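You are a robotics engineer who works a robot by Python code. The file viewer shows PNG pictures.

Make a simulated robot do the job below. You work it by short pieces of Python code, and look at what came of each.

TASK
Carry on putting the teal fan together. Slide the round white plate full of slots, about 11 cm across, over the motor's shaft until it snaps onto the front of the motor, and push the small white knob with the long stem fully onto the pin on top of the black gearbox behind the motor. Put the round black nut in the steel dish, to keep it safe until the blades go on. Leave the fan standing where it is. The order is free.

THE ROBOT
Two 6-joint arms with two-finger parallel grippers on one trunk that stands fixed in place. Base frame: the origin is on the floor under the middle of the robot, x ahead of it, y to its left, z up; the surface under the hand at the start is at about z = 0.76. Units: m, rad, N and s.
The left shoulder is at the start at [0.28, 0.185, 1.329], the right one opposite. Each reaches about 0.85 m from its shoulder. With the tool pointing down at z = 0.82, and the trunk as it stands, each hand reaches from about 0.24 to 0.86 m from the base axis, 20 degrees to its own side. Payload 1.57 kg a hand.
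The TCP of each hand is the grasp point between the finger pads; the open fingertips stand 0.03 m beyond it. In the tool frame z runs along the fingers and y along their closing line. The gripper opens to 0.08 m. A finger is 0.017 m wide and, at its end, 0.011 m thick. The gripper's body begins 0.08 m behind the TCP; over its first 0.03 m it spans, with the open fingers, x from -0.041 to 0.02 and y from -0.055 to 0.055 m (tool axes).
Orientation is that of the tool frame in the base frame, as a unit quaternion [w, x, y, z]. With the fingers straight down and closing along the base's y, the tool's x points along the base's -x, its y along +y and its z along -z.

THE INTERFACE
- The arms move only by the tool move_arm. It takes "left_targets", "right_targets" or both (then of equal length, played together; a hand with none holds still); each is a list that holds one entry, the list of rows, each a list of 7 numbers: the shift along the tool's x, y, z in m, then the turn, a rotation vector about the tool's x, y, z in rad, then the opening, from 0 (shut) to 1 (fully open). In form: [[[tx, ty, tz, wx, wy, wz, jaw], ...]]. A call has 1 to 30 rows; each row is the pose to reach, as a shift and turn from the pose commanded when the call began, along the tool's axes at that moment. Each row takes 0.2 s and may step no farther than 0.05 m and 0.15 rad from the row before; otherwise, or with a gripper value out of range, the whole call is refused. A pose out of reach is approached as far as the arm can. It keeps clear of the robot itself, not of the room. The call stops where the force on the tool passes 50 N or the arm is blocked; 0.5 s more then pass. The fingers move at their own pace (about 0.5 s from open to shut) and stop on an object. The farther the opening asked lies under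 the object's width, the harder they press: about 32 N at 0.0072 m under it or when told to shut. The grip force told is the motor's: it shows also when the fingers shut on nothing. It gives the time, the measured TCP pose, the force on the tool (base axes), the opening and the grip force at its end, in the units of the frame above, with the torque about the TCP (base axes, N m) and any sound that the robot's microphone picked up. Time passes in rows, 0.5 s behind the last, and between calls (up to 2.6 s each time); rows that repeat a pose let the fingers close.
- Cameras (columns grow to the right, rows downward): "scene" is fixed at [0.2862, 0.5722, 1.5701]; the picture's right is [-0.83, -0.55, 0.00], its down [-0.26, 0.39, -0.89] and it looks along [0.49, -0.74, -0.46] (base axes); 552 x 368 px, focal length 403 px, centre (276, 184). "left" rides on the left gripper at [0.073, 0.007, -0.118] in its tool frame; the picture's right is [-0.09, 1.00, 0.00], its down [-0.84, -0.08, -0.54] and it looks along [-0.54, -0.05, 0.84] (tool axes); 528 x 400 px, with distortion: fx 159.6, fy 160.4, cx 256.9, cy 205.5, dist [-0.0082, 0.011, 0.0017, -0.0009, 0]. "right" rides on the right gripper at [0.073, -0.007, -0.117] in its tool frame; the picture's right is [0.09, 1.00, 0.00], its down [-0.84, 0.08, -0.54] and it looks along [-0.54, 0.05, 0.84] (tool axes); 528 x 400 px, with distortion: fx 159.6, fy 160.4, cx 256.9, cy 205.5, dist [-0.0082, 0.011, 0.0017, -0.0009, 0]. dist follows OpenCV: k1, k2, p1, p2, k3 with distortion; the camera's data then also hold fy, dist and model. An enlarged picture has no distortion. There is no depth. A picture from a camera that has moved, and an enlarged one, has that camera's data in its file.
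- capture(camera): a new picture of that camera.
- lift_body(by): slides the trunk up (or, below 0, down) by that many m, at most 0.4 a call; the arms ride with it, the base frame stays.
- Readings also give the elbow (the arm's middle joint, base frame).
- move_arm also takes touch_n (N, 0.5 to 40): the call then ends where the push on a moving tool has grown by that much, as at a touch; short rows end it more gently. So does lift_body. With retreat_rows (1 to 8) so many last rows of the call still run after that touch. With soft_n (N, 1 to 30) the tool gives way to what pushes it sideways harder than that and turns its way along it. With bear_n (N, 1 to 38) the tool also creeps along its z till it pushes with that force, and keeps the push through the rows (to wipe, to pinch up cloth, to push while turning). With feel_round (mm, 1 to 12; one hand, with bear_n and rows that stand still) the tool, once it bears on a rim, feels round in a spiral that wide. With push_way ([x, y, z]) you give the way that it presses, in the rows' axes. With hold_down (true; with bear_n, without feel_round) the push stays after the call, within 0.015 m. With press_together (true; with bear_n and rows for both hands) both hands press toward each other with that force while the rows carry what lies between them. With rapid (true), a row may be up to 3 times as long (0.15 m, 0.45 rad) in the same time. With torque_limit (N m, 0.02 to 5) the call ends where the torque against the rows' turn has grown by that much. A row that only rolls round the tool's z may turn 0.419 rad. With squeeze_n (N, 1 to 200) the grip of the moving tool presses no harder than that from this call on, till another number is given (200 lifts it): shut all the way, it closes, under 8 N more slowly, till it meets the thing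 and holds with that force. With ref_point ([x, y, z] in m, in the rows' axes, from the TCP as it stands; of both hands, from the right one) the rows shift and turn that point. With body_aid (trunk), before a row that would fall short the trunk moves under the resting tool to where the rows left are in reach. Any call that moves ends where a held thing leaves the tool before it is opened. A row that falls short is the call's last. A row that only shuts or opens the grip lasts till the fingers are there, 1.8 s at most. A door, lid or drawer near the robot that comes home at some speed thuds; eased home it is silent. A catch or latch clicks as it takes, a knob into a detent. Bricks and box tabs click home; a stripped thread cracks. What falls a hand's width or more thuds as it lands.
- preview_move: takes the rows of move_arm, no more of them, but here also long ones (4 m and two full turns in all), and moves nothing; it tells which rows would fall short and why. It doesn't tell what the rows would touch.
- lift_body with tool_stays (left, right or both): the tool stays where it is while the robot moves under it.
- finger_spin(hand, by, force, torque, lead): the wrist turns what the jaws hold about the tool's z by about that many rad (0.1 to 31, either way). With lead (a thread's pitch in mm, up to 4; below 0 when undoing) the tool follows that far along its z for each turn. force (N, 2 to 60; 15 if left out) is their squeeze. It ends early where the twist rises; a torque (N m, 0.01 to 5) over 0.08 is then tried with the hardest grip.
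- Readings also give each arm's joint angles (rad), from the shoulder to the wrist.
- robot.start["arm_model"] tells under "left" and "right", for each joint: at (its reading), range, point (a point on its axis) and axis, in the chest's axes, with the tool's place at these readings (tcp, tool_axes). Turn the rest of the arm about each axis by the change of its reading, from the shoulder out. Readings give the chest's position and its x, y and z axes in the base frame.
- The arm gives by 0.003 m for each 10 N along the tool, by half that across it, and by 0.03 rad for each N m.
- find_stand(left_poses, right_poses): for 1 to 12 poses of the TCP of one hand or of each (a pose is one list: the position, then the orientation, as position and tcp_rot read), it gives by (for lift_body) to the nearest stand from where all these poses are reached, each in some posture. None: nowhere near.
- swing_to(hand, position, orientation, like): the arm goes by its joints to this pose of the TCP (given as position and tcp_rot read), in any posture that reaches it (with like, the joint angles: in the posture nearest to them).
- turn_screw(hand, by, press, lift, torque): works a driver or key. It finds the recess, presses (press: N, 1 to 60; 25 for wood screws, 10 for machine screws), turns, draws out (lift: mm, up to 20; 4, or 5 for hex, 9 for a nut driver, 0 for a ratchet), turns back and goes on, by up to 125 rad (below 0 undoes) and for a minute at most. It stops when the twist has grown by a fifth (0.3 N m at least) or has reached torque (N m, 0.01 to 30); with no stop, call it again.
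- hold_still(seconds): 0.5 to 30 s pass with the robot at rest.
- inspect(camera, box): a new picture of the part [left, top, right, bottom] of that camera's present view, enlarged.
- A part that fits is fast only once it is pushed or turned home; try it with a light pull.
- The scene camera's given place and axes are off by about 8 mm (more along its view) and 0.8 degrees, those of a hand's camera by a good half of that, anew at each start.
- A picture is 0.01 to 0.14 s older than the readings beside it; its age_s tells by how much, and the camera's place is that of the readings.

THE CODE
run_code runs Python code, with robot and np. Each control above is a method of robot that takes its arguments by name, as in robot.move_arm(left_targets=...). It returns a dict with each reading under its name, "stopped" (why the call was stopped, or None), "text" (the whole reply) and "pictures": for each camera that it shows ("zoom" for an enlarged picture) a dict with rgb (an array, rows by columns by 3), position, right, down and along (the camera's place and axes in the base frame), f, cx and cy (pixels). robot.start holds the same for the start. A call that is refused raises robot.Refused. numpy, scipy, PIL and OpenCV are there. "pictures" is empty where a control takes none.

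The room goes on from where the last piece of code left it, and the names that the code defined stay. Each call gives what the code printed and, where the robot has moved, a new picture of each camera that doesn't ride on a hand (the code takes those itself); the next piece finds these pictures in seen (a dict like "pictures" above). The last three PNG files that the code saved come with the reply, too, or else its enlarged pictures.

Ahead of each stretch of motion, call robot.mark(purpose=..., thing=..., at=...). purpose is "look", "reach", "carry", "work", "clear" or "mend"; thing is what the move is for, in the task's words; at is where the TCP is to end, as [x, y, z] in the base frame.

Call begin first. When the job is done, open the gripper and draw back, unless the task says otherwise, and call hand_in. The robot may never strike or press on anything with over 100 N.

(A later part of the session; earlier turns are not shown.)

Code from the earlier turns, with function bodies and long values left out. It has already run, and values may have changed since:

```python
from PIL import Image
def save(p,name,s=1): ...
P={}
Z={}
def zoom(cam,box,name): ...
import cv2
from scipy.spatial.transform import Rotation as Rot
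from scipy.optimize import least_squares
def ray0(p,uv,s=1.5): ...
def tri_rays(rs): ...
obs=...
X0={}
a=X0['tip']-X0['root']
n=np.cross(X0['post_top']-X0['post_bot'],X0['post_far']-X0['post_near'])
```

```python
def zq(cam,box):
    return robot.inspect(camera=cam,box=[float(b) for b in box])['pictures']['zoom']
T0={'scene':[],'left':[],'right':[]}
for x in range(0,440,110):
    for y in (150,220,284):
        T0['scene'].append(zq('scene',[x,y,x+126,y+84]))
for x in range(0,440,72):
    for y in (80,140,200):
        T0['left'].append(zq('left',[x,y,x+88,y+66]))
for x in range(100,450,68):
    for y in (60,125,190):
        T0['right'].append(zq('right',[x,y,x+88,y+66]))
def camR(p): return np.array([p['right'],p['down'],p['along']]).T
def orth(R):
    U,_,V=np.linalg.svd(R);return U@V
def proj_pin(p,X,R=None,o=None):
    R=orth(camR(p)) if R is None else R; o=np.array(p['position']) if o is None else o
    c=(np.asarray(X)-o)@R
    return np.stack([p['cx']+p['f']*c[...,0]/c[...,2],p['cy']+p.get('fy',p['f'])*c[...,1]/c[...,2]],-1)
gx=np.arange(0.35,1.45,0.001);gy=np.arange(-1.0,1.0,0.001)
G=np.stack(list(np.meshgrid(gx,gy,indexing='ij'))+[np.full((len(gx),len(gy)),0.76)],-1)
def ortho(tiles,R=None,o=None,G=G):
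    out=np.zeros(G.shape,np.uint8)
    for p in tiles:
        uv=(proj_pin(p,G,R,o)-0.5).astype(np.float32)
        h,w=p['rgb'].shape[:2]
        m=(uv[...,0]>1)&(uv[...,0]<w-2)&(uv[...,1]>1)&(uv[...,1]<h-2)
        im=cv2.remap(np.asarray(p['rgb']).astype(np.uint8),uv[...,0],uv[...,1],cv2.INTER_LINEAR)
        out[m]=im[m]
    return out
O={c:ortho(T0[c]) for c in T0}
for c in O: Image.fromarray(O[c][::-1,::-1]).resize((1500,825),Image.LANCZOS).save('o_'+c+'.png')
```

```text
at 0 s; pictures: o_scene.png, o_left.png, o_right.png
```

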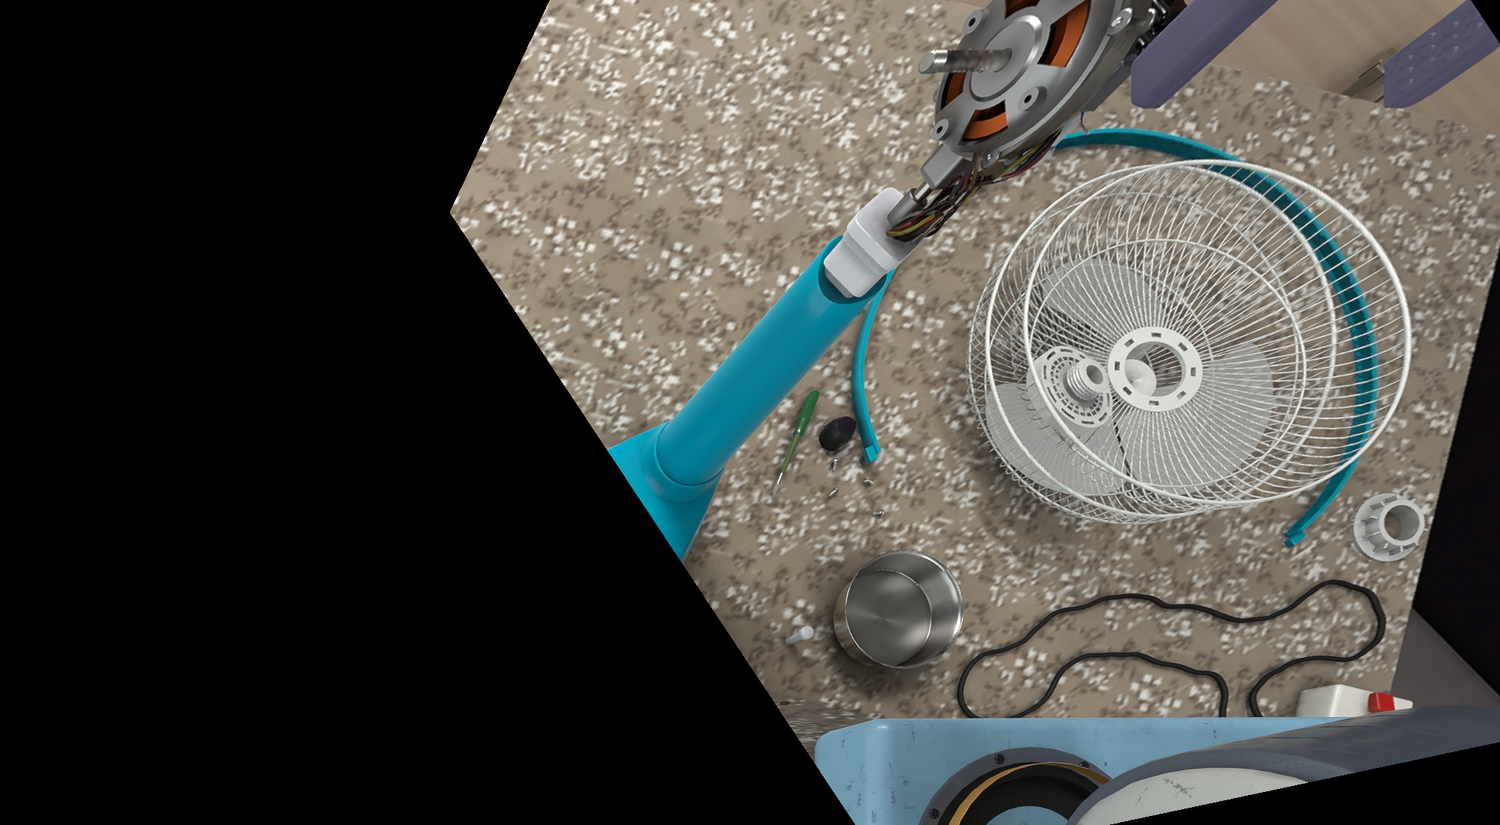

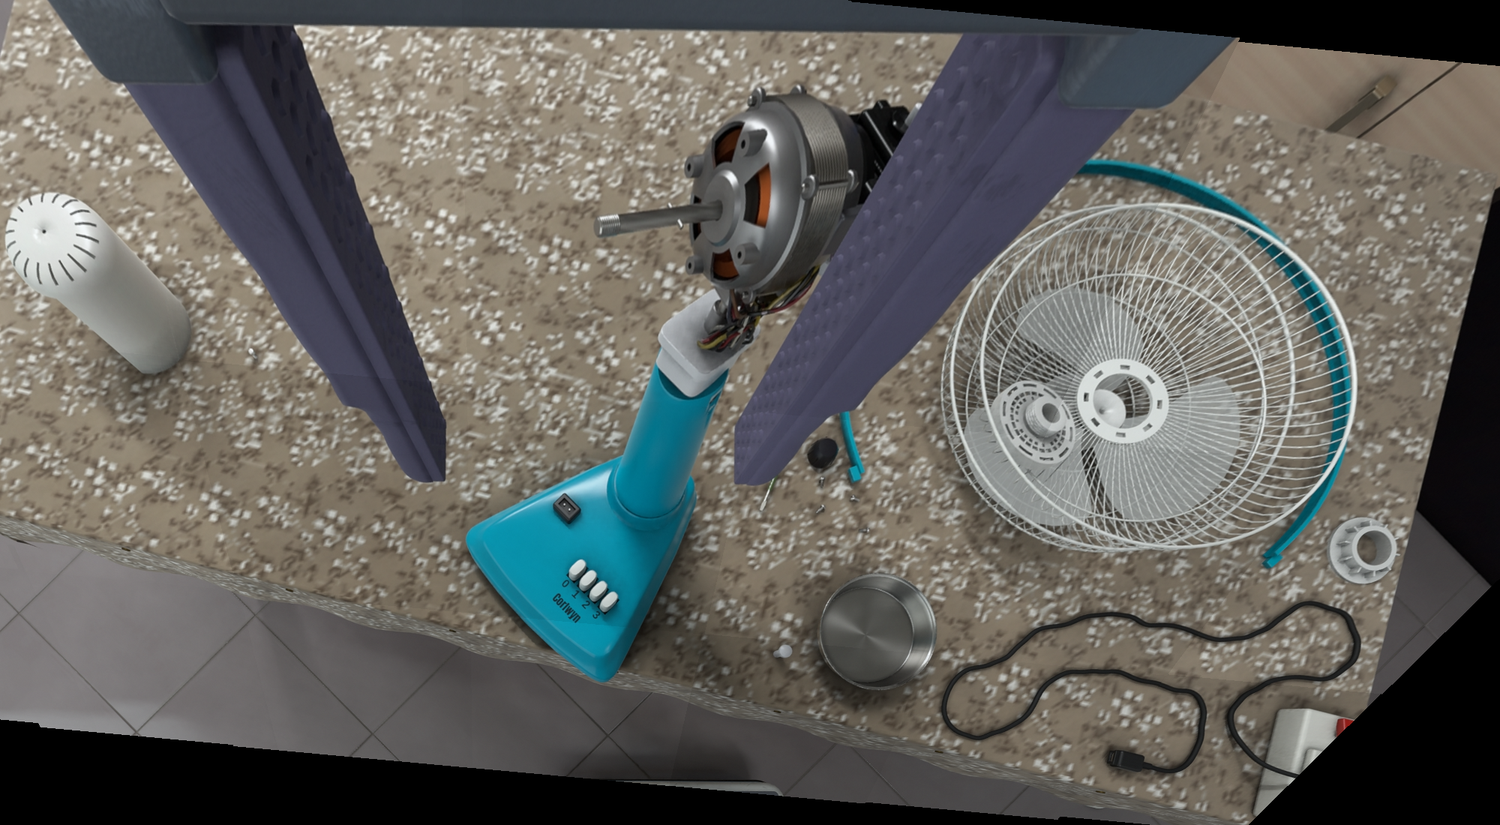

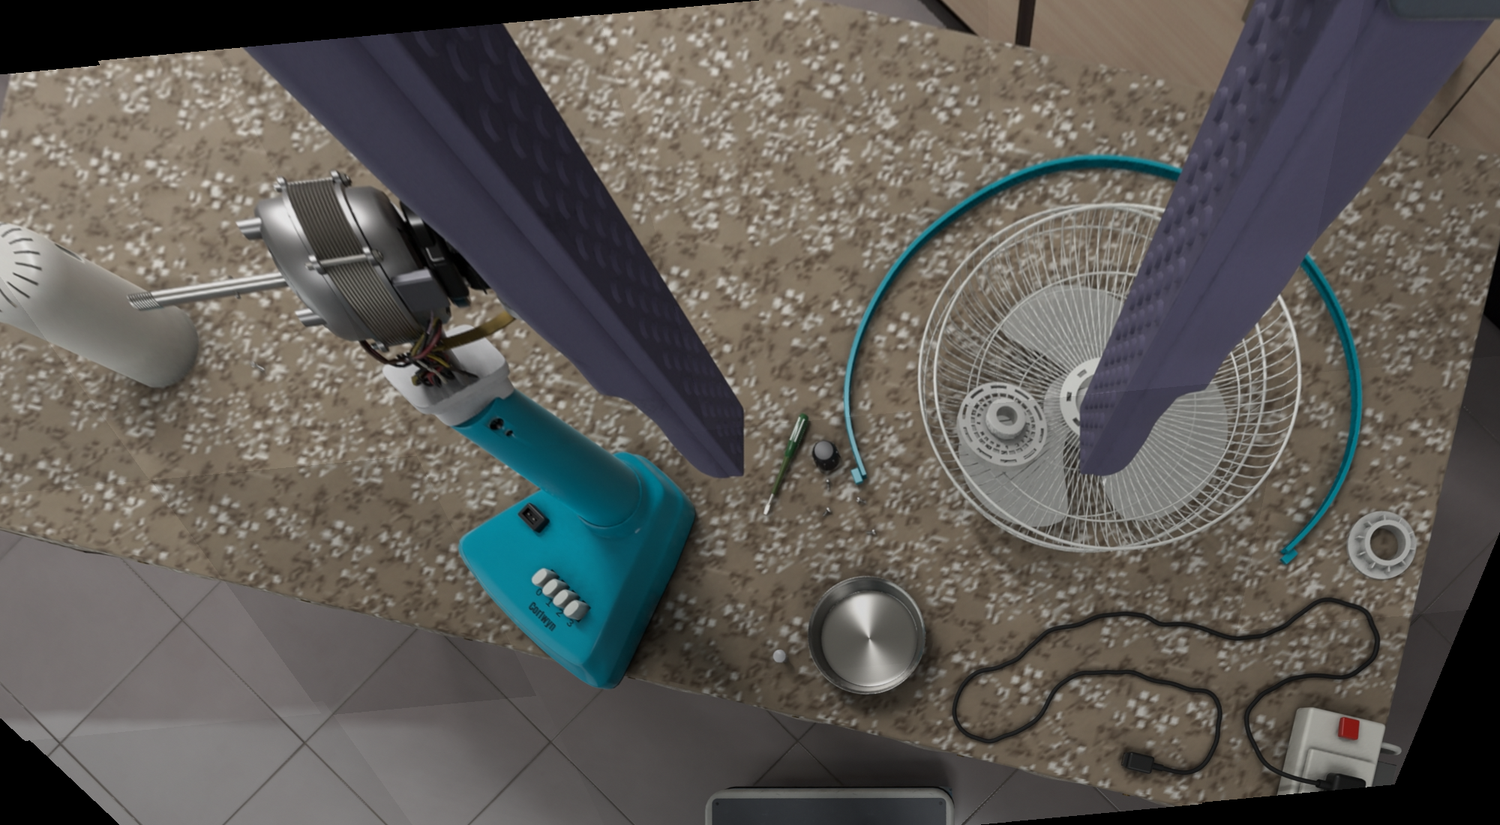

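```python
def gray(im): 
    g=cv2.cvtColor(im,cv2.COLOR_RGB2GRAY).astype(np.float32); return g
def match(A,B,G,step=50,h=24,s=50,th=0.88,res=0.001):
    a,b=cv2.GaussianBlur(gray(A),(0,0),1.0),cv2.GaussianBlur(gray(B),(0,0),1.0);out=[]
    for i in range(h+s,a.shape[0]-h-s,step):
        for j in range(h+s,a.shape[1]-h-s,step):
            t=a[i-h:i+h+1,j-h:j+h+1]; col=A[i-h:i+h+1,j-h:j+h+1].astype(int)
            if t.min()<15 or t.std()<8 or np.mean(col[...,0]-col[...,2]>8)<0.75: continue
            r=cv2.matchTemplate(b[i-h-s:i+h+s+1,j-h-s:j+h+s+1],t,cv2.TM_CCOEFF_NORMED)
            ii,jj=np.unravel_index(r.argmax(),r.shape)
            if r.max()<th or not(0<ii<2*s and 0<jj<2*s):continue
            di=0.5*(r[ii-1,jj]-r[ii+1,jj])/(r[ii-1,jj]-2*r[ii,jj]+r[ii+1,jj]);dj=0.5*(r[ii,jj-1]-r[ii,jj+1])/(r[ii,jj-1]-2*r[ii,jj]+r[ii,jj+1])
            out.append((G[i,j].copy(),G[i,j]+np.array([ii-s+di,jj-s+dj,0])*res))
    return out
M={}
for a,b in [('scene','left'),('scene','right'),('left','right')]:
    M[a,b]=match(O[a],O[b],G,step=60);print(a,b,len(M[a,b]),np.median([q-p for p,q in M[a,b]],0))
def Rq(q): return Rot.from_quat([q[1],q[2],q[3],q[0]]).as_matrix()
def qR(R):
    q=Rot.from_matrix(R).as_quat();return [float(q[3]),float(q[0]),float(q[1]),float(q[2])]
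V={c+'0':dict(cam=c,R=orth(camR(P[c+'0'])),o=np.array(P[c+'0']['position'])) for c in ['scene','left','right']}
def nrm(p,uv,s=1.5): return np.array([((uv[0]+.5)/s-p['cx'])/p['f'],((uv[1]+.5)/s-p['cy'])/p.get('fy',p['f'])])
def nrmX(v,X):
    c=(X-V[v]['o'])@V[v]['R'];return c[:2]/c[2]
st=robot.start
tp={h:(np.array(st[h+'_position']),Rq(st[h+'_tcp_rot'])) for h in('left','right')}
for h,z in (('left','l_f'),('right','r_f'),('left','s_lf')):
    for y in(-.04,.04):
        for x in(.0085,-.0085):
            X=tp[h][0]+tp[h][1]@np.array([x,y,.03]);print(z,x,y,proj_pin(Z[z],X)*1.5)
zoom('scene',[360,10,420,60],'s_rf')
for y in(-.04,.04):
    for x in(.0085,-.0085):
        X=tp['right'][0]+tp['right'][1]@np.array([x,y,.03]);print(x,y,proj_pin(Z['s_rf'],X)*1.5)
```

```text
scene left 86 [-0.0248  0.0208  0.    ]
scene right 82 [-0.0248  0.0053  0.    ]
left right 115 [-0.0039 -0.0126  0.    ]
l_f 0.0085 -0.04 [154.6338 154.9286]
l_f -0.0085 -0.04 [172.5458 225.7145]
l_f 0.0085 0.04 [547.0993 121.7021]
l_f -0.0085 0.04 [543.8494 195.9613]
r_f 0.0085 -0.04 [196.3678 130.5825]
r_f -0.0085 -0.04 [199.5375 201.4148]
r_f 0.0085 0.04 [569.6467 162.3208]
r_f -0.0085 0.04 [552.6028 229.768 ]
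s_lf 0.0085 -0.04 [598.825  390.8436]
s_lf -0.0085 -0.04 [538.6948 373.3298]
s_lf 0.0085 0.04 [369.9693 535.1055]
s_lf -0.0085 0.04 [306.2265 512.6809]
s_rf (368, 552, 3) {'position': [0.2862, 0.5722, 1.5701], 'right': [-0.8337, -0.5523, 0.0], 'down': [-0.2562, 0.3868, -0.8859], 'along': [0.4892, -0.7385, -0.4639], 'f': 2965.2, 'cx': -563.0, 'cy': 1280.6, 'age_s': 0.049}
0.0085 -0.04 [516.7824 429.8143]
-0.0085 -0.04 [427.5926 421.4531]
0.0085 0.04 [365.3034 494.4437]
-0.0085 0.04 [270.9373 484.7508]
at 0 s; pictures: s_rf.png
```

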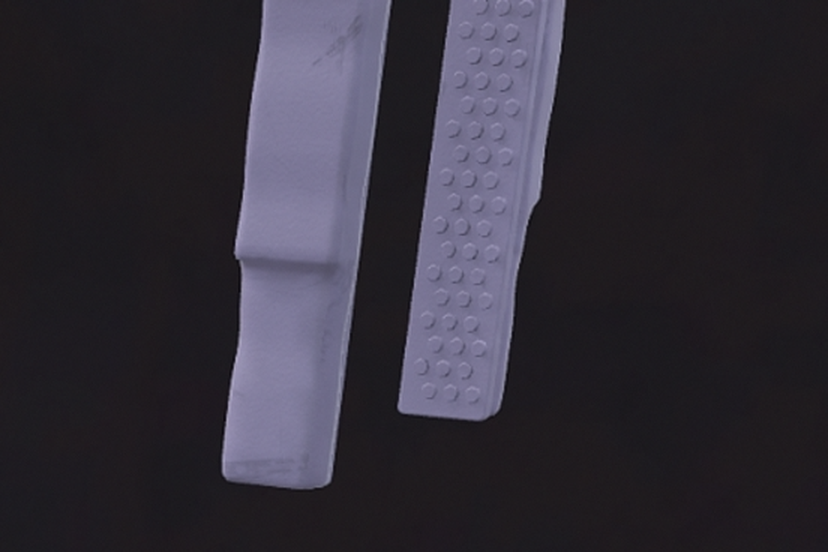

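```python
from scipy.sparse import lil_matrix
vn={'s':'scene0','l':'left0','r':'right0'}
PL=[]  # plane matches: (viewA, nA, viewB, nB, sigma_m)
for (a,b),ms in M.items():
    for p,q in ms: PL.append((a+'0',nrmX(a+'0',p),b+'0',nrmX(b+'0',q),0.001))
PT={k:[(vn[n[0]],nrm(Z[n],uv),2.0/1.5/Z[n]['f']) for n,uv in o] for k,o in obs.items() if k not in('nut','pin','root')}
FG=[]
def addfg(v,p,pose,lst,w=0.04,s=1.5,sig=2.0):
    for (sx,sy),uv in lst: FG.append((v,nrm(p,uv,s),sig/s/p['f'],pose,sx,sy*w))
addfg('left0',Z['l_f'],tp['left'],[((1,-1),(160,143)),((-1,-1),(176,207)),((1,1),(542,113)),((-1,1),(539,180))])
addfg('right0',Z['r_f'],tp['right'],[((1,-1),(191,103)),((-1,-1),(194,172)),((1,1),(573,134)),((-1,1),(557,199))])
addfg('scene0',Z['s_lf'],tp['left'],[((1,-1),(592,357)),((-1,-1),(535,342)),((1,1),(363,497))],sig=3)
addfg('scene0',Z['s_rf'],tp['right'],[((1,-1),(485,420)),((-1,-1),(398,413)),((1,1),(331,486))],sig=3)
CAMS=['scene','left','right']
def unpack(x):
    C={c:x[6*i:6*i+6] for i,c in enumerate(CAMS)}
    ex=x[18:24]
    hv=[v for v in V if V[v]['cam']!='scene']
    D={v:x[24+6*i:30+6*i] for i,v in enumerate(hv)}
    return C,ex,D
def vpose(v,C,D):
    w=V[v];c=C[w['cam']]+(D[v] if v in D and len(D[v])==6 else 0)
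    return w['R']@Rot.from_rotvec(c[3:]).as_matrix(),w['o']+w['R']@c[:3]
def vray(PO,v,n):
    R,o=PO[v];d=R@np.array([n[0],n[1],1.]);return o,d/np.linalg.norm(d)
def triw(PO,o):
    rs=[vray(PO,v,n) for v,n,s in o]
    x=tri_rays(rs)[0]
    A=np.zeros((3,3));b=np.zeros(3)
    for (oo,d),(v,n,s) in zip(rs,o):
        Mx=(np.eye(3)-np.outer(d,d))/(s*np.linalg.norm(x-oo))**2;A+=Mx;b+=Mx@oo
    return np.linalg.solve(A,b)
def resid(x,parts=False):
    C,ex,D=unpack(x);PO={v:vpose(v,C,D) for v in V}
    r0=[C['scene']/np.array([.006,.006,.012,.012,.012,.012]),C['left']/np.array([.004]*3+[.007]*3),C['right']/np.array([.004]*3+[.007]*3),ex/np.array([.004,.001,.0005,.002,.001,.001])]
    r0+=[D[v]/np.array([.0004]*3+[.0015]*3) for v in D]
    r1=[]
    for va,na,vb,nb,s in PL:
        ps=[]
        for v,n in((va,na),(vb,nb)):
            o,d=vray(PO,v,n);ps.append(o+d*(0.76+ex[0]-o[2])/d[2])
        r1.append((ps[0]-ps[1])[:2]/s)
    r2=[]
    for k,o in PT.items():
        X=triw(PO,o)
        for v,n,s in o:
            c=(X-PO[v][1])@PO[v][0];r2.append((c[:2]/c[2]-n)/s)
    r3=[]
    for v,n,s,pose,sx,y in FG:
        X=pose[0]+pose[1]@np.array([sx*(.0085+ex[1]),y+np.sign(y)*ex[2],.03+ex[3]])
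        R,o=vpose(v,C,{})
        c=(X-o)@R;r3.append((c[:2]/c[2]-n)/s)
    if parts:return [np.concatenate(r) for r in(r0,r1,r2,r3)]
    return np.concatenate(r0+r1+r2+r3)
xs=np.zeros(0)
def solve():
    global xs,C,EX,D,PO
    n=24+6*sum(V[v]['cam']!='scene' for v in V)
    x0=np.zeros(n);x0[:len(xs)]=xs
    s=least_squares(resid,x0,loss='soft_l1',f_scale=1.5,x_scale=0.003);xs=s.x
    C,EX,D=unpack(xs);PO={v:vpose(v,C,D) for v in V}
    sd=np.sqrt(np.diag(np.linalg.inv(s.jac.T@s.jac)))
    for i,c in enumerate(CAMS):print(c,C[c],'+-',sd[6*i:6*i+6])
    print('ex',EX,sd[18:22]);print([round(float(np.median(np.abs(r))),2) for r in resid(xs,True)],[round(float(np.max(np.abs(r))),2) for r in resid(xs,True)])
solve();print(D)
for k,o in obs.items():
    oo=[(vn[n[0]],nrm(Z[n],uv),1/Z[n]['f']) for n,uv in o]
    X0[k]=triw(PO,oo);print(k,X0[k],[float(e) for e in tri_rays([vray(PO,v,n) for v,n,s in oo])[1]])
a=X0['tip']-X0['root'];print(np.linalg.norm(a),a/np.linalg.norm(a))
n=np.cross(X0['post_top']-X0['post_bot'],X0['post_far']-X0['post_near']);print(n/np.linalg.norm(n))
```

```text
scene [-0.0002  0.0071 -0.0109 -0.0018  0.0049 -0.0051] +- [0.0008 0.0016 0.0013 0.0004 0.001  0.0005]
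left [ 0.0002  0.0031 -0.0082 -0.0006  0.0005 -0.0108] +- [0.0004 0.001  0.0016 0.0015 0.0016 0.0017]
right [-0.0009  0.0049  0.0013 -0.0039  0.0046  0.0044] +- [0.0004 0.001  0.0016 0.0016 0.0017 0.0016]
ex [ 0.0003 -0.0003  0.001   0.0014  0.      0.    ] [0.0019 0.0002 0.0002 0.0018]
[0.39, 0.15, 0.14, 0.46] [2.06, 59.22, 1.15, 1.55]
{'left0': array([ 0.0003,  0.0001, -0.0002, -0.0003,  0.0007, -0.0006]), 'right0': array([-0.    ,  0.0002,  0.0001, -0.0005,  0.0001, -0.    ])}
tip [0.7427 0.2324 1.217 ] [0.3, 0.4, 0.2]
post_top [0.7803 0.1583 1.2237] [0.2, 0.2]
post_near [0.7458 0.1516 1.1975] [0.0, 0.0]
post_bot [0.7674 0.1714 1.1641] [0.1, 0.1]
post_far [0.8012 0.1787 1.1911] [0.1, 0.1]
root [0.7748 0.1623 1.193 ] [0.3, 0.3]
bolt [0.7629 0.1258 1.2189] [0.2, 0.3, 0.1]
pin [0.8309 0.0509 1.1976] [0.6, 0.6]
dish [ 0.6053 -0.1557  0.7724] [0.1, 1.0, 0.9]
knob [ 0.5802 -0.0422  0.7915] [0.2, 0.2, 0.2]
boss [ 0.8567 -0.3288  0.8537] [0.1, 0.3, 0.2]
sdtip [ 0.7717 -0.017   0.7662] [0.3, 0.3, 0.0]
nut [ 0.8471 -0.097   0.7834] [2.4, 3.7, 1.5]
cover [1.0053 0.809  0.9091] [0.0, 0.0]
0.08071297466019255 [-0.3979  0.8679  0.2974]
[-0.3963  0.8749  0.2784]
at 0 s; pictures: none, as the robot has not moved
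```

```python
def unit(v): v=np.array(v,float);return v/np.linalg.norm(v)
def basis(n):
    n=unit(n);e=unit(np.cross([0,1,0] if abs(n[1])<.8 else [0,0,1],n));return e,np.cross(n,e),n
ZV={k:vn[k[0]] for k in Z}
def zray(n,uv,s=1.5): return vray(PO,ZV[n],nrm(Z[n],uv,s))
def zproj(n,X,s=1.5): return proj_pin(Z[n],X,*PO[ZV[n]])*s-0.5
def ztri(*o):
    oo=[(ZV[n],nrm(Z[n],uv),1/Z[n]['f']) for n,uv in o];X=triw(PO,oo)
    return X,[round(float(1000*np.linalg.norm(np.cross(X-zray(n,uv)[0],zray(n,uv)[1]))),2) for n,uv in o]
def zpl(n,uv,z=0.76):
    o,d=zray(n,uv);return o+d*(z-o[2])/d[2]
def circ(c,n,r,N=180):
    e,f,_=basis(n);t=np.linspace(0,2*np.pi,N,endpoint=False);return c+r*(np.outer(np.cos(t),e)+np.outer(np.sin(t),f))
def cdist(name,c,n,r,pts):
    poly=zproj(name,circ(c,n,r,240));out=[]
    for q in pts:
        i=np.argmin(((poly-q)**2).sum(1));t=unit(poly[(i+1)%240]-poly[i-1]);d=np.array(q)-poly[i];out.append(t[0]*d[1]-t[1]*d[0])
    return out
def fitc(rings,c0,n0,fixn=False):
    # rings: list of (r0,h0,{view:pts}); first ring has h=0
    e,f,n0=basis(n0)
    def un(x):
        n=unit(n0+x[3]*e+x[4]*f);return x[:3],n,x[5::2],x[6::2]
    def rs(x):
        c,n,R,H=un(x);o=[H[0]*1e5]+([x[3]*1e5,x[4]*1e5] if fixn else [])
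        for (r0,h0,d),r,h in zip(rings,R,H):
            for nm,pts in d.items(): o+=cdist(nm,c+h*n,n,r,pts)
        return np.array(o)
    s=least_squares(rs,np.r_[c0,0,0,np.ravel([(r,h) for r,h,_ in rings])],loss='soft_l1',x_scale=0.01,diff_step=None)
    return un(s.x)+(float(np.sqrt(np.mean(s.fun**2))),)
pl=fitc([(0.055,0,{'s_pl':[(153,275),(627,268),(250,338),(540,330),(200,222),(560,210)],'r_pl':[(246,280),(380,168),(566,350),(440,455),(300,400),(520,225),(290,190)],'l_pl':[(233,190),(300,139),(568,345),(500,393),(450,178),(530,255),(270,275)]}),
(0.022,0.017,{'s_pl':[(290,207),(488,206),(389,238),(389,176)],'r_pl':[(328,330),(390,281),(463,352),(400,403)],'l_pl':[(303,270),(340,245),(444,325),(410,353)]}),
(0.012,0.017,{'s_pl':[(334,205),(444,204),(389,186),(389,223)],'r_pl':[(357,337),(392,310),(434,348),(400,377)],'l_pl':[(333,287),(352,273),(412,317),(392,331)]})],[.857,-.329,.837],[0,0,1])
print('plate',pl)
gd=fitc([(0.2,0,{'s_guard':[(78,240),(752,205),(460,55),(380,395),(200,100),(620,350),(150,345),(650,95)],'r_f':[(352,200),(100,18),(200,338)],'l_pl':[(330,80),(560,260),(680,480),(715,590)],'r_pl':[(500,90),(610,270),(653,480)]})],[.88,-.45,.89],[0,0,1]);print('guard',gd)
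ds=fitc([(0.075,0,{'s_dish':[(481,200),(794,220),(620,94),(650,322)],'l_dish':[(137,160),(220,75),(384,235),(300,319)],'r_dish':[(170,170),(290,40),(403,165),(280,293)]}),(0.06,-.03,{'s_dish':[(503,235),(630,153),(765,245),(550,175)],'l_dish':[(182,160),(300,290),(230,265)],'r_dish':[(186,160),(285,57),(377,160),(278,262)]})],[.6,-.155,.80],[0,0,1]);print('dish',ds)
print('knob foot',zpl('s_knob',(403,390)),'stem w',np.linalg.norm(zpl('s_knob',(368,388))-zpl('s_knob',(439,390))),'head',np.linalg.norm(zpl('s_knob',(347,235),.788)-zpl('s_knob',(479,237),.788)))
zoom('scene',[222,276,258,300],'s_nut');ZV['s_nut']='scene0'
zoom('right',[262,170,294,194],'r_nut');ZV['r_nut']='right0'
zoom('scene',[178,165,214,189],'s_pin');ZV['s_pin']='scene0'
```

```text
plate (array([ 0.8546, -0.326 ,  0.839 ]), array([ 0.1483, -0.1854,  0.9714]), array([0.055 , 0.0229, 0.0127]), array([-0.    ,  0.0142,  0.0151]), 2.315737390833547)
guard (array([ 0.9013, -0.4551,  0.8649]), array([0.0583, 0.0249, 0.998 ]), array([0.2096]), array([-0.]), 5.004456804261786)
dish (array([ 0.6046, -0.1551,  0.8016]), array([0.0165, 0.0165, 0.9997]), array([0.0745, 0.0631]), array([ 0.   , -0.029]), 1.8317993705424038)
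knob foot [ 0.5796 -0.0418  0.76  ] stem w 0.009419950483026752 head 0.01730733652070745
s_nut (368, 552, 3) {'position': [0.2862, 0.5722, 1.5701], 'right': [-0.8337, -0.5523, 0.0], 'down': [-0.2562, 0.3868, -0.8859], 'along': [0.4892, -0.7385, -0.4639], 'f': 6177.6, 'cx': 828.0, 'cy': -1410.7, 'age_s': 0.049}
r_nut (399, 528, 3) {'position': [0.4849, -0.251, 1.5781], 'right': [-0.092, 0.9958, 0.0004], 'down': [0.8382, 0.0773, 0.5399], 'along': [0.5375, 0.05, -0.8418], 'f': 2499.5, 'cx': -67.1, 'cy': 566.5, 'age_s': 0.029}
s_pin (368, 552, 3) {'position': [0.2862, 0.5722, 1.5701], 'right': [-0.8337, -0.5523, 0.0], 'down': [-0.2562, 0.3868, -0.8859], 'along': [0.4892, -0.7385, -0.4639], 'f': 6177.6, 'cx': 1502.7, 'cy': 291.3, 'age_s': 0.049}
at 0 s; pictures: s_nut.png, r_nut.png, s_pin.png
```

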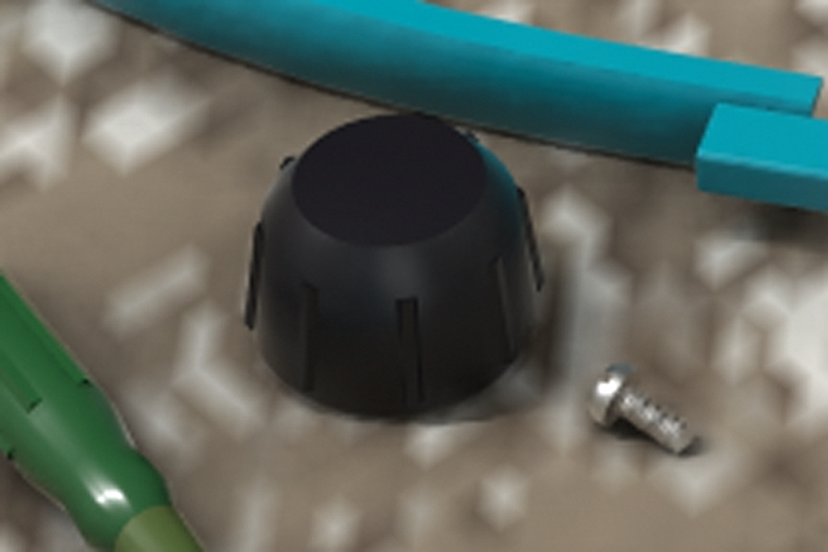

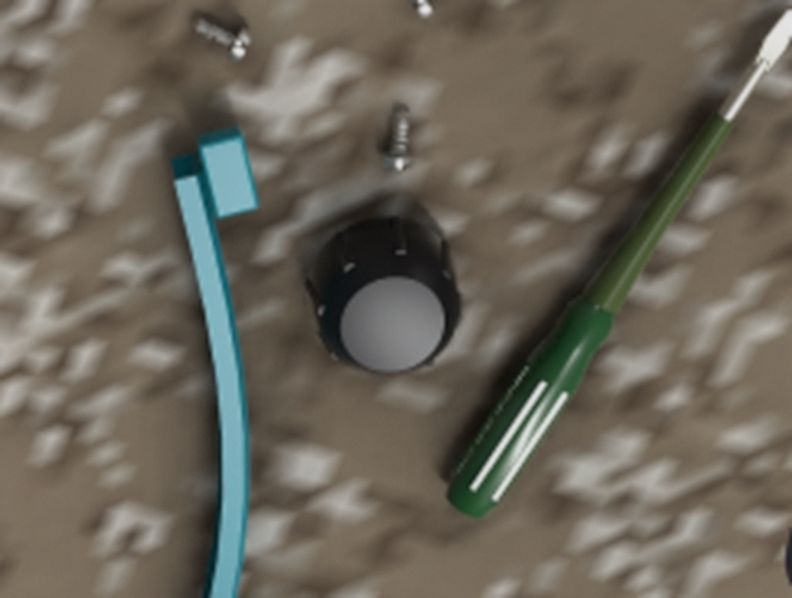

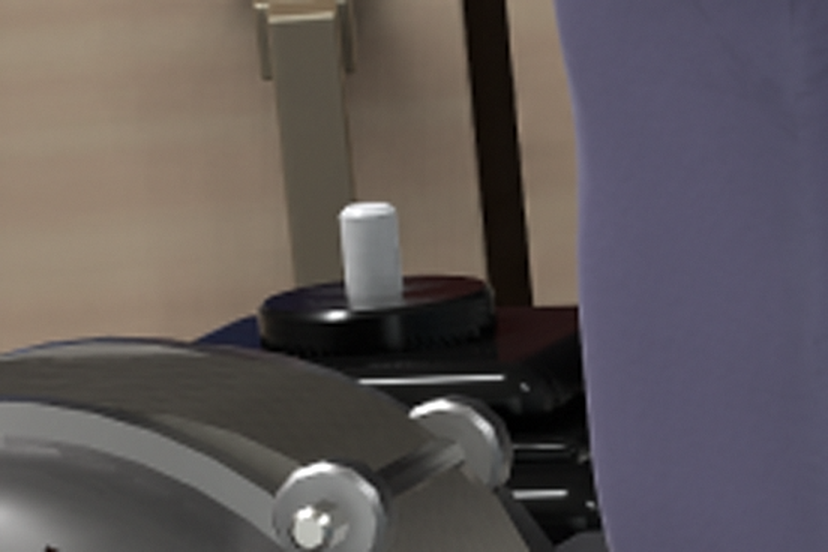

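```python
AM=robot.start['arm_model']
def fk(h,q,ch):
    m=AM[h];R=np.eye(3);t=np.zeros(3);pts=[]
    for i in range(7):
        p=np.array(m['point'][i]);pts.append(R@p+t+ch)
        if i==2:continue
        Ri=Rot.from_rotvec(unit(m['axis'][i])*(q[i]-m['at'][i])).as_matrix()
        t=t+R@(p-Ri@p);R=R@Ri
    return R@np.array(m['tcp'])+t+ch,R@orth(np.array(m['tool_axes']).T),np.array(pts)
IDX=[0,1,3,4,5,6]
def ik(h,p,R,ch,q0):
    lo,hi=np.array(AM[h]['range'])[IDX].T
    def full(x): q=np.zeros(7);q[IDX]=x;return q
    def f(x):
        a,b,_=fk(h,full(x),ch);return np.r_[a-p,0.2*Rot.from_matrix(R.T@b).as_rotvec()]
    s=least_squares(f,np.clip(np.array(q0)[IDX],lo+1e-4,hi-1e-4),bounds=(lo,hi))
    return full(s.x),float(np.linalg.norm(s.fun))
def frame(z,x):
    z=unit(z);x=unit(np.array(x)-np.dot(x,z)*z);return np.array([x,np.cross(z,x),z]).T
def tilted(axis,side,deg):
    # tool leaning from 'axis' (pointing out of the work) toward 'side'; camera on that side
    axis=unit(axis);side=unit(np.array(side)-np.dot(side,axis)*axis);t=np.radians(deg)
    return frame(-(axis*np.cos(t)+side*np.sin(t)),side*np.cos(t)-axis*np.sin(t))
nt=ztri(('s_nut',(390,180)),('r_nut',(392,324)));print('nut top',nt)
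print('nut base',zpl('s_nut',(255,325)),zpl('s_nut',(537,318)),zpl('s_nut',(400,417)))
for n,uv,z in[('ring',(232,300),.773),('ring',(245,400),.773),('tab',(258,206),.772),('sd',(505,375),.767),('sd',(448,490),.767),('sd',(570,310),.767),('screw',(398,168),.763)]:print(n,zpl('r_nut',uv,z)-nt[0])
A=unit([-0.397,0.872,0.288]);U=unit(np.array([0,0,1])-A[2]*A);S=np.cross(U,A);print(U,S,unit(X0['post_top']-X0['post_bot']))
print('pin in motor frame',(X0['pin']-X0['root'])@np.array([A,S,U]).T)
for k in X0:
    if k.startswith('post') or k=='bolt':print(k,(X0[k]-X0['root'])@np.array([A,S,U]).T)
qr=st['right_joint angles'];ql=st['left_joint angles']
for cz in(1.2,1.25):
  ch=np.array([.2801,-.0005,cz]);print(cz)
  def t(name,h,pt,R,off,q0):
    q,e=ik(h,pt-R[:,2]*off,R,ch,q0);pts=fk(h,q,ch)[2];print(' ',name,q[IDX].round(2),round(e,4),'elbow',pts[3].round(2),'wrist',pts[5].round(2));return q
  t('nut','right',np.array([.845,-.096,.772]),tilted([0,0,1],[-1,0,0],15),.022,qr)
  t('knob','right',np.array([.58,-.042,.787]),tilted([0,0,1],[-1,0,0],20),.022,qr)
  t('pin','right',X0['pin']+U*.04,tilted(U,S,20),.022,qr)
  for d in(40,45,50):
    R=tilted(pl[1],[-.97,.24,0],d);print(np.degrees(np.arccos(-R[2,2])))
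    t('plate','right',pl[0]+pl[1]*.007,R,.022,qr)
    t('pre','right',X0['tip']+A*.045,tilted(A,S,d),.022,[-1,1,0,.7,1.2,1.3,0])
    t('home','right',X0['root']+A*.02,tilted(A,S,d),.022,[-1,1,0,.7,1.2,1.3,0])
  t('Lpush','left',X0['root']+A*.02,frame(-A,U),.022,[.3,1,0,.7,-1.2,1.3,0])
  t('Lpush','left',X0['root']+A*.02,frame(-A,S),.022,[.3,1,0,.7,-1.2,1.3,0])
```

```text
nut top (array([ 0.8485, -0.0983,  0.7831]), [0.01, 0.03])
nut base [ 0.8629 -0.0881  0.76  ] [ 0.8344 -0.1087  0.76  ] [ 0.8378 -0.0854  0.76  ]
ring [ 0.0017 -0.0364 -0.0101]
ring [ 0.0272 -0.0297 -0.0101]
tab [-0.0218 -0.0336 -0.0111]
sd [ 0.018   0.0322 -0.0161]
sd [ 0.0497  0.0238 -0.0161]
sd [-0.0001  0.0445 -0.0161]
screw [-0.0303 -0.0012 -0.0201]
[ 0.1193 -0.262   0.9577] [-0.9101 -0.4144 -0.    ] [ 0.2069 -0.2104  0.9555]
pin in motor frame [-0.118  -0.0049  0.0403]
post_top [ 0.0031 -0.0033  0.0311]
post_near [0.0034 0.0309 0.0037]
post_bot [ 0.0025  0.003  -0.0309]
post_far [ 0.0033 -0.0308 -0.003 ]
bolt [-0.0197  0.026   0.0329]
1.2
  nut [-0.18  1.34  1.26 -0.16  0.29  0.32] 0.0 elbow [ 0.6  -0.13  1.24] wrist [ 0.78 -0.1   1.01]
  knob [-0.59  1.13  2.31  0.33 -0.63  0.29] 0.0 elbow [ 0.54 -0.01  1.31] wrist [ 0.5  -0.04  1.02]
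  pin [-0.25  0.66  0.96  0.35  1.23 -0.19] 0.0 elbow [ 0.5  -0.13  1.44] wrist [ 0.79 -0.06  1.46]
30.232855399236627
  plate [ 0.31  1.14  1.55  1.86  0.17 -1.85] 0.0 elbow [ 0.58 -0.28  1.31] wrist [ 0.73 -0.33  1.06]
  pre [-1.19  1.1   0.71 -1.35  1.56  0.43] 0.0 elbow [0.4  0.1  1.32] wrist [0.51 0.37 1.28]
  home [-1.05  0.87  1.29 -1.44  1.37  0.75] 0.0 elbow [0.42 0.05 1.39] wrist [0.55 0.28 1.25]
35.042581427288134
  plate [ 0.31  1.14  1.62 -0.65 -0.26  0.66] 0.0 elbow [ 0.58 -0.28  1.31] wrist [ 0.71 -0.32  1.05]
  pre [-1.19  0.99  0.95 -1.39  1.46  0.56] 0.0 elbow [0.39 0.09 1.35] wrist [0.5  0.35 1.28]
  home [-1.04  0.81  1.42 -1.52  1.3   0.85] 0.0 elbow [0.41 0.04 1.4 ] wrist [0.54 0.26 1.25]
39.89386049188772
  plate [ 0.31  1.15  1.68 -0.41 -0.4   0.42] 0.0 elbow [ 0.58 -0.28  1.3 ] wrist [ 0.7  -0.32  1.04]
  pre [-1.19  0.91  1.12 -1.46  1.37  0.66] 0.0 elbow [0.39 0.08 1.37] wrist [0.49 0.33 1.28]
  home [-1.04  0.77  1.54 -1.62  1.24  0.94] 0.0 elbow [0.41 0.03 1.41] wrist [0.53 0.24 1.24]
  Lpush [0.5  0.59 1.77 1.32 1.41 0.79] 0.0 elbow [0.47 0.29 1.45] wrist [0.67 0.4  1.27]
  Lpush [ 0.5   0.59  1.77  1.32  1.41 -0.78] 0.0 elbow [0.47 0.29 1.45] wrist [0.67 0.4  1.27]
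1.25
  nut [-0.18  1.48  1.13 -0.17  0.28  0.33] 0.0 elbow [ 0.61 -0.13  1.24] wrist [ 0.78 -0.1   1.01]
  knob [-0.59  1.3   2.2   0.31 -0.67  0.31] 0.0 elbow [ 0.55 -0.    1.3 ] wrist [ 0.5  -0.04  1.02]
  pin [-0.25  0.67  1.12  0.38  1.07 -0.26] 0.0 elbow [ 0.5  -0.13  1.49] wrist [ 0.79 -0.06  1.46]
30.232855399236627
  plate [ 0.31  1.27  1.46 -1.05 -0.19  1.05] 0.0 elbow [ 0.59 -0.28  1.31] wrist [ 0.73 -0.33  1.06]
  pre [-1.19  1.15  0.78 -1.35  1.53  0.54] 0.0 elbow [0.4  0.11 1.35] wrist [0.51 0.37 1.28]
  home [-1.05  0.95  1.31 -1.46  1.35  0.86] 0.0 elbow [0.42 0.06 1.41] wrist [0.55 0.28 1.25]
35.042581427288134
  plate [ 0.31  1.28  1.53 -0.57 -0.3   0.57] 0.0 elbow [ 0.59 -0.28  1.31] wrist [ 0.71 -0.32  1.05]
  pre [-1.19  1.05  0.99 -1.41  1.44  0.67] 0.0 elbow [0.39 0.1  1.38] wrist [0.5  0.35 1.28]
  home [-1.04  0.9   1.43 -1.55  1.29  0.95] 0.0 elbow [0.42 0.06 1.43] wrist [0.54 0.26 1.25]
39.89386049188772
  plate [ 0.31  1.29  1.58 -0.37 -0.44  0.38] 0.0 elbow [ 0.59 -0.28  1.31] wrist [ 0.7  -0.32  1.04]
  pre [-1.19  0.98  1.16 -1.48  1.36  0.77] 0.0 elbow [0.39 0.09 1.4 ] wrist [0.49 0.33 1.28]
  home [-1.04  0.86  1.55 -1.66  1.24  1.05] 0.0 elbow [0.42 0.05 1.44] wrist [0.53 0.24 1.24]
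  Lpush [0.5  0.69 1.8  1.34 1.38 0.66] 0.0 elbow [0.49 0.3  1.48] wrist [0.67 0.4  1.27]
  Lpush [ 0.5   0.69  1.8   1.34  1.38 -0.91] 0.0 elbow [0.49 0.3  1.48] wrist [0.67 0.4  1.27]
at 0 s; pictures: none, as the robot has not moved
```

```python
from scipy.interpolate import CubicSpline, PchipInterpolator
SH={'left':np.array([.28,.1845,0]),'right':np.array([.28,-.1855,0])}
def toward(h,p): d=SH[h]-np.array(p);d[2]=0;return unit(d)
UP=np.array([0,0,1.])
U2=unit([.21,-.215,.954]);U2=unit(U2-A*(U2@A));S2=np.cross(U2,A);print(U2,S2)
last=dict(robot.start)
def pose(h): return np.array(last[h+'_position']),Rq(last[h+'_tcp_rot'])
def upd(r,show=('left','right')):
    last.update({k:v for k,v in r.items() if k!='pictures'})
    print('stopped:',r['stopped'],'t',r.get('clock'),'chest',last['chest position'][2])
    for h in show:print(h,last[h+'_position'],'F',last[h+'_wrist_force'],'T',last[h+'_wrist_torque'],'w',last[h+'_width'],'g',last[h+'_grip_force'],'q',last[h+'_joint angles'])
    for k,v in r.items():
        if k not in robot.start: print(k,v)
    return r
def path(keys,dp=0.045,dr=0.13,N=None,ease=0.6):
    # keys: [(p,R,width)], first is the start; smooth, eased
    ps=np.array([k[0] for k in keys]);R0=keys[0][1]
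    rv=np.array([Rot.from_matrix(R0.T@k[1]).as_rotvec() for k in keys]);w=np.array([k[2] for k in keys])
    d=[max(np.linalg.norm(ps[i+1]-ps[i])/dp,Rot.from_matrix(keys[i][1].T@keys[i+1][1]).magnitude()/dr,1e-3) for i in range(len(keys)-1)]
    s=np.r_[0,np.cumsum(d)];f=PchipInterpolator(s,np.c_[ps,rv,w])
    n=N or max(1,int(np.ceil(s[-1])))
    while True:
        t=np.linspace(0,1,n+1);t=(1-ease)*t+ease*(3*t**2-2*t**3);y=f(t*s[-1])
        out=[(a[:3],R0@Rot.from_rotvec(a[3:6]).as_matrix(),float(a[6])) for a in y]
        if N or all(np.linalg.norm(out[i+1][0]-out[i][0])<=dp*1.08 and Rot.from_matrix(out[i][1].T@out[i+1][1]).magnitude()<=dr*1.1 for i in range(n)):return out[1:]
        n+=1
CMD={h:pose(h) for h in SH};JAW={'left':.08,'right':.08}
def rows(h,pth):
    p0,R0=CMD[h]
    return [[[float(v) for v in np.r_[R0.T@(p-p0),Rot.from_matrix(R0.T@R).as_rotvec(),np.clip(w/.08,0,1)]] for p,R,w in pth]]
def here(h): return (CMD[h][0],CMD[h][1],JAW[h])
def check(h,pth,ch=None,q=None,every=3):
    q=np.array(last[h+'_joint angles']) if q is None else q;ch=np.array(last['chest position']) if ch is None else ch
    for i,(p,R,w) in enumerate(pth):
        q2,e=ik(h,p,R,ch,q);pts=fk(h,q2,ch)[2]
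        if i%every==0 or i==len(pth)-1 or e>1e-3 or np.abs(q2-q).max()>.35:print(i,p.round(3),q2[IDX].round(2),'e',round(e,4),'dq',round(float(np.abs(q2-q).max()),2),'elb',pts[3].round(2),'wr',pts[5].round(2))
        q=q2
    return q
def go(L=None,R=None,**kw):
    a={};hs=[]
    for h,p in(('left',L),('right',R)):
        if p is not None:a[h+'_targets']=rows(h,p);hs.append(h)
    r=upd(robot.move_arm(**a,**kw),hs)
    for h,p in(('left',L),('right',R)):
        if p is None:continue
        JAW[h]=p[-1][2];m=pose(h)
        print(h,'err mm',((m[0]-p[-1][0])*1000).round(1),'rad',Rot.from_matrix(m[1]@p[-1][1].T).as_rotvec().round(3))
        CMD[h]=m if r['stopped'] or 'bear_n' in kw or 'soft_n' in kw or np.linalg.norm(m[0]-p[-1][0])>.004 else p[-1][:2]
    return r
for cz in(1.16,1.19):
  ch=np.array([.2801,-.0005,cz]);print(cz)
  B=pl[0]+pl[1]*.007
  for d in(44,47,50):
    R=tilted(UP,toward('left',B),d);print(d,'rel',np.degrees(np.arccos(-R[:,2]@pl[1])),R[:,1]@pl[1]);t('plateL','left',B,R,.022,[-.7,1.5,0,.5,0,.3,0])
  for d in(25,30):t('pin','right',X0['pin']+U2*.055,tilted(U2,toward('right',X0['pin']),d),.022,qr)
  for n in(S,S+U,S+2*U):
    t('pre','left',X0['tip']+A*.05,tilted(A,n,60),.022,ql);t('home','left',X0['root']+A*.02,tilted(A,n,60),.022,ql)
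```

```text
[ 0.2115 -0.2184  0.9527] [-0.8932 -0.4389  0.0977]
1.16
44 rel 57.57394339701125 -0.04000265467133871
  plateL [-0.73  1.52  0.59  0.    0.27  0.  ] 0.0 elbow [ 0.53 -0.03  1.14] wrist [ 0.73 -0.21  1.02]
47 rel 60.57067810283215 -0.040002654671338754
  plateL [-0.73  1.49  0.69 -0.    0.14  0.  ] 0.0 elbow [ 0.53 -0.04  1.15] wrist [ 0.72 -0.21  1.01]
50 rel 63.56760024806218 -0.04000265467133874
  plateL [-0.73  1.47  0.77 -0.    0.03  0.  ] 0.0 elbow [ 0.53 -0.04  1.16] wrist [ 0.71 -0.2   1.  ]
  pin [-0.25  0.8   0.51  0.32  1.54 -0.07] 0.0 elbow [ 0.53 -0.12  1.36] wrist [ 0.8  -0.05  1.47]
  pin [-0.25  0.64  0.82  0.34  1.3  -0.12] 0.0 elbow [ 0.5  -0.13  1.4 ] wrist [ 0.78 -0.06  1.47]
  pre [ 0.51 -0.    2.55  2.41  0.95 -1.44] 0.0 elbow [0.31 0.2  1.49] wrist [0.48 0.29 1.27]
  home [ 0.11  0.14  2.53  2.86  0.97 -1.69] 0.0092 elbow [0.36 0.19 1.48] wrist [0.52 0.21 1.24]
  pre [ 0.34 -0.08  2.05  0.52  0.52  0.96] 0.0 elbow [0.29 0.19 1.49] wrist [0.55 0.28 1.41]
  home [0.   0.03 2.04 0.07 0.32 1.61] 0.0 elbow [0.33 0.18 1.49] wrist [0.6  0.19 1.38]
  pre [0.32 0.06 1.75 0.27 0.91 1.37] 0.0 elbow [0.33 0.2  1.49] wrist [0.61 0.29 1.45]
  home [0.04 0.16 1.74 0.13 0.77 1.7 ] 0.0 elbow [0.37 0.19 1.48] wrist [0.65 0.2  1.42]
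1.19
44 rel 57.57394339701125 -0.04000265467133871
  plateL [-0.73  1.65  0.41  0.    0.31  0.  ] 0.0 elbow [ 0.52 -0.03  1.13] wrist [ 0.73 -0.21  1.02]
47 rel 60.57067810283215 -0.040002654671338754
  plateL [-0.73  1.6   0.56 -0.    0.16  0.  ] 0.0 elbow [ 0.52 -0.03  1.15] wrist [ 0.72 -0.21  1.01]
50 rel 63.56760024806218 -0.04000265467133874
  plateL [-0.73  1.57  0.66 -0.    0.04  0.  ] 0.0 elbow [ 0.53 -0.03  1.15] wrist [ 0.71 -0.2   1.  ]
  pin [-0.25  0.73  0.75  0.33  1.38 -0.12] 0.0 elbow [ 0.52 -0.12  1.41] wrist [ 0.8  -0.05  1.47]
  pin [-0.25  0.62  0.97  0.35  1.19 -0.17] 0.0 elbow [ 0.49 -0.13  1.44] wrist [ 0.78 -0.06  1.47]
  pre [ 0.52  0.1   2.57  2.43  1.04 -1.52] 0.0051 elbow [0.34 0.22 1.51] wrist [0.48 0.3  1.27]
  home [ 0.12  0.25  2.55  2.86  1.1  -1.73] 0.0111 elbow [0.4 0.2 1.5] wrist [0.52 0.21 1.24]
  pre [ 0.34 -0.05  2.12  0.63  0.43  0.84] 0.0 elbow [0.3  0.19 1.52] wrist [0.55 0.28 1.41]
  home [0.   0.07 2.11 0.11 0.22 1.57] 0.0 elbow [0.34 0.18 1.52] wrist [0.6  0.19 1.38]
  pre [0.32 0.08 1.84 0.3  0.81 1.33] 0.0 elbow [0.34 0.2  1.51] wrist [0.61 0.29 1.45]
  home [0.04 0.18 1.82 0.14 0.67 1.68] 0.0 elbow [0.37 0.19 1.51] wrist [0.65 0.2  1.42]
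at 0 s; pictures: none, as the robot has not moved
```

```python
NUT=np.array([.8485,-.0983,.76])
Rn=tilted(UP,toward('right',NUT),12)
gN=NUT+UP*.013-Rn[:,2]*.024
pre=gN-Rn[:,2]*.045
robot.mark(purpose='reach',thing='round black nut',at=gN.tolist())
r=upd(robot.lift_body(by=-0.15))
CMD={h:pose(h) for h in SH}
pth=path([here('right'),(pre,Rn,.044)])
check('right',pth)
print(robot.preview_move(right_targets=rows('right',pth))['text'])
r=go(R=pth)
```

```text
stopped: None t 2.3 chest 1.1788
left [0.5599, 0.2423, 1.2311] F [0.3, -0.1, -0.1] T [0.0, 0.02, 0.01] w 0.0799 g 0.1 q [0.199, -0.119, 0.0, 1.991, 0.0, 1.269, -0.197]
right [0.5582, -0.2445, 1.3135] F [0.0, 0.2, 0.1] T [-0.01, 0.03, -0.03] w 0.0799 g 0.0 q [0.209, -0.133, 0.0, 1.728, 0.0, 1.545, -0.209]
0 [ 0.567 -0.24   1.298] [ 0.19 -0.12  1.76  0.    1.49 -0.19] e 0.0 dq 0.06 elb [ 0.28 -0.18  1.51] wr [ 0.56 -0.24  1.52]
3 [ 0.612 -0.217  1.222] [ 0.1   0.    1.9   0.01  1.2  -0.13] e 0.0 dq 0.11 elb [ 0.32 -0.19  1.51] wr [ 0.6  -0.22  1.45]
6 [ 0.674 -0.184  1.115] [ 0.    0.26  1.96  0.01  0.83 -0.07] e 0.0 dq 0.12 elb [ 0.4  -0.19  1.49] wr [ 0.65 -0.19  1.34]
9 [ 0.74  -0.149  1.001] [-0.08  0.61  1.84  0.01  0.55 -0.04] e 0.0 dq 0.12 elb [ 0.5  -0.17  1.43] wr [ 0.71 -0.15  1.22]
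12 [ 0.798 -0.119  0.902] [-0.13  0.94  1.6   0.01  0.42 -0.01] e 0.0 dq 0.1 elb [ 0.56 -0.15  1.34] wr [ 0.76 -0.13  1.12]
15 [ 0.834 -0.1    0.84 ] [-0.15  1.16  1.36 -0.    0.41  0.  ] e 0.0 dq 0.06 elb [ 0.59 -0.14  1.28] wr [ 0.79 -0.11  1.06]
every row is in reach
stopped: None t 6.1 chest 1.1789
right [0.8347, -0.099, 0.8367] F [0.4, 0.2, -0.7] T [0.0, 0.0, 0.0] w 0.0439 g 0.1 q [-0.154, 1.175, 0.0, 1.346, 0.003, 0.417, 0.002]
right joints allow a turn about the tool's z of [2.967, -2.967]
right err mm [ 0.4  1.5 -3.8] rad [ 0.002  0.007 -0.001]
at 6 s; pictures: scene
```

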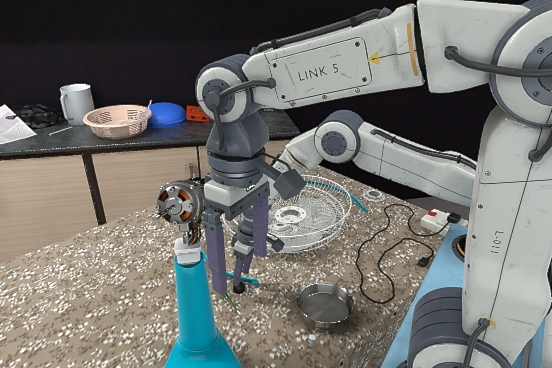

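```python
def newview(cam,name):
    r=robot.capture(camera=cam);p=r['pictures'][cam];P[name]=p
    V[name]=dict(cam=cam,R=orth(camR(p)),o=np.array(p['position']));PO[name]=vpose(name,C,{})
    CUR[cam]=name
    return r
CUR={'scene':'scene0'}
def projd(v,X):
    p=P[v];R,o=PO[v];c=(np.atleast_2d(X)-o)@R
    K=np.array([[p['f'],0,p['cx']],[0,p.get('fy',p['f']),p['cy']],[0,0,1]])
    return cv2.projectPoints(c,np.zeros(3),np.zeros(3),K,np.array(p.get('dist',np.zeros(5))))[0][:,0]
def look(cam,X,w,name,show=True):
    v=CUR[cam];u=projd(v,X)[0];H,W=P[v]['rgb'].shape[:2];h=w*H/W
    x0=np.clip(u[0]-w/2,0,W-w);y0=np.clip(u[1]-h/2,0,H-h)
    Z[name]=zq(cam,[x0,y0,x0+w,y0+h]);ZV[name]=v
    if show:save(Z[name],name+'.png',1.5)
    return Z[name]
def cloth(cam,pts,w=130,refs=('scene','right'),half=.12,step=30):
    v=CUR[cam];n0=len(PL)
    for X in pts:
        t=look(cam,np.array(X),w,'tmp',False)
        ax=np.arange(-half,half,.001);g=np.stack(list(np.meshgrid(ax+X[0],ax+X[1],indexing='ij'))+[np.full((len(ax),len(ax)),.76+EX[0])],-1)
        a=ortho([t],*PO[v],G=g)
        for rf in refs:
            b=ortho(T0[rf],*PO[rf+'0'],G=g)
            for p,q in match(a,b,g,step=step,h=16,s=10,th=.9):
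                ca=(p-PO[v][1])@PO[v][0];cb=(q-PO[rf+'0'][1])@PO[rf+'0'][0]
                PL.append((v,ca[:2]/ca[2],rf+'0',cb[:2]/cb[2],.001))
    print('new matches',len(PL)-n0)
def prune(th=2.):
    global PL
    r=np.linalg.norm(resid(xs,True)[1].reshape(-1,2),axis=1);PL=[m for m,e in zip(PL,r) if e<th]
prune();PL=PL[::2]
r=newview('right','right1');print({k:v for k,v in r.items() if k!='pictures'})
cloth('right',[(.72,-.08,.76),(.95,-.05,.76),(.85,.0,.76),(.8,-.18,.76),(.62,.02,.76)])
solve();print(D)
save(P['right1'],'a.png',2);look('right',NUT+UP*.03,130,'r1_nut');
```

```text
{'stopped': None, 'text': 'taken', 'taken': ''}
new matches 32
scene [-0.0005  0.0069 -0.0106 -0.0014  0.0053 -0.0048] +- [0.0007 0.0014 0.001  0.0005 0.0009 0.0006]
left [ 0.0002  0.0033 -0.008  -0.0006  0.     -0.0105] +- [0.0003 0.0009 0.0014 0.0016 0.0016 0.0017]
right [-0.0008  0.0052  0.001  -0.0034  0.0045  0.0048] +- [0.0003 0.0009 0.0013 0.0015 0.0016 0.0014]
ex [ 0.0006 -0.0004  0.0009  0.001   0.      0.    ] [0.0016 0.0002 0.0002 0.0015]
[0.41, 0.15, 0.14, 0.36] [2.01, 1.96, 1.03, 1.65]
{'left0': array([ 0.0002,  0.0003, -0.0001, -0.0006,  0.0004, -0.0006]), 'right0': array([-0.0002,  0.0002,  0.    , -0.0011, -0.0006, -0.0002]), 'right1': array([ 0.0003, -0.0001,  0.    ,  0.0009,  0.0011,  0.0002])}
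at 6 s; pictures: a.png, r1_nut.png
```

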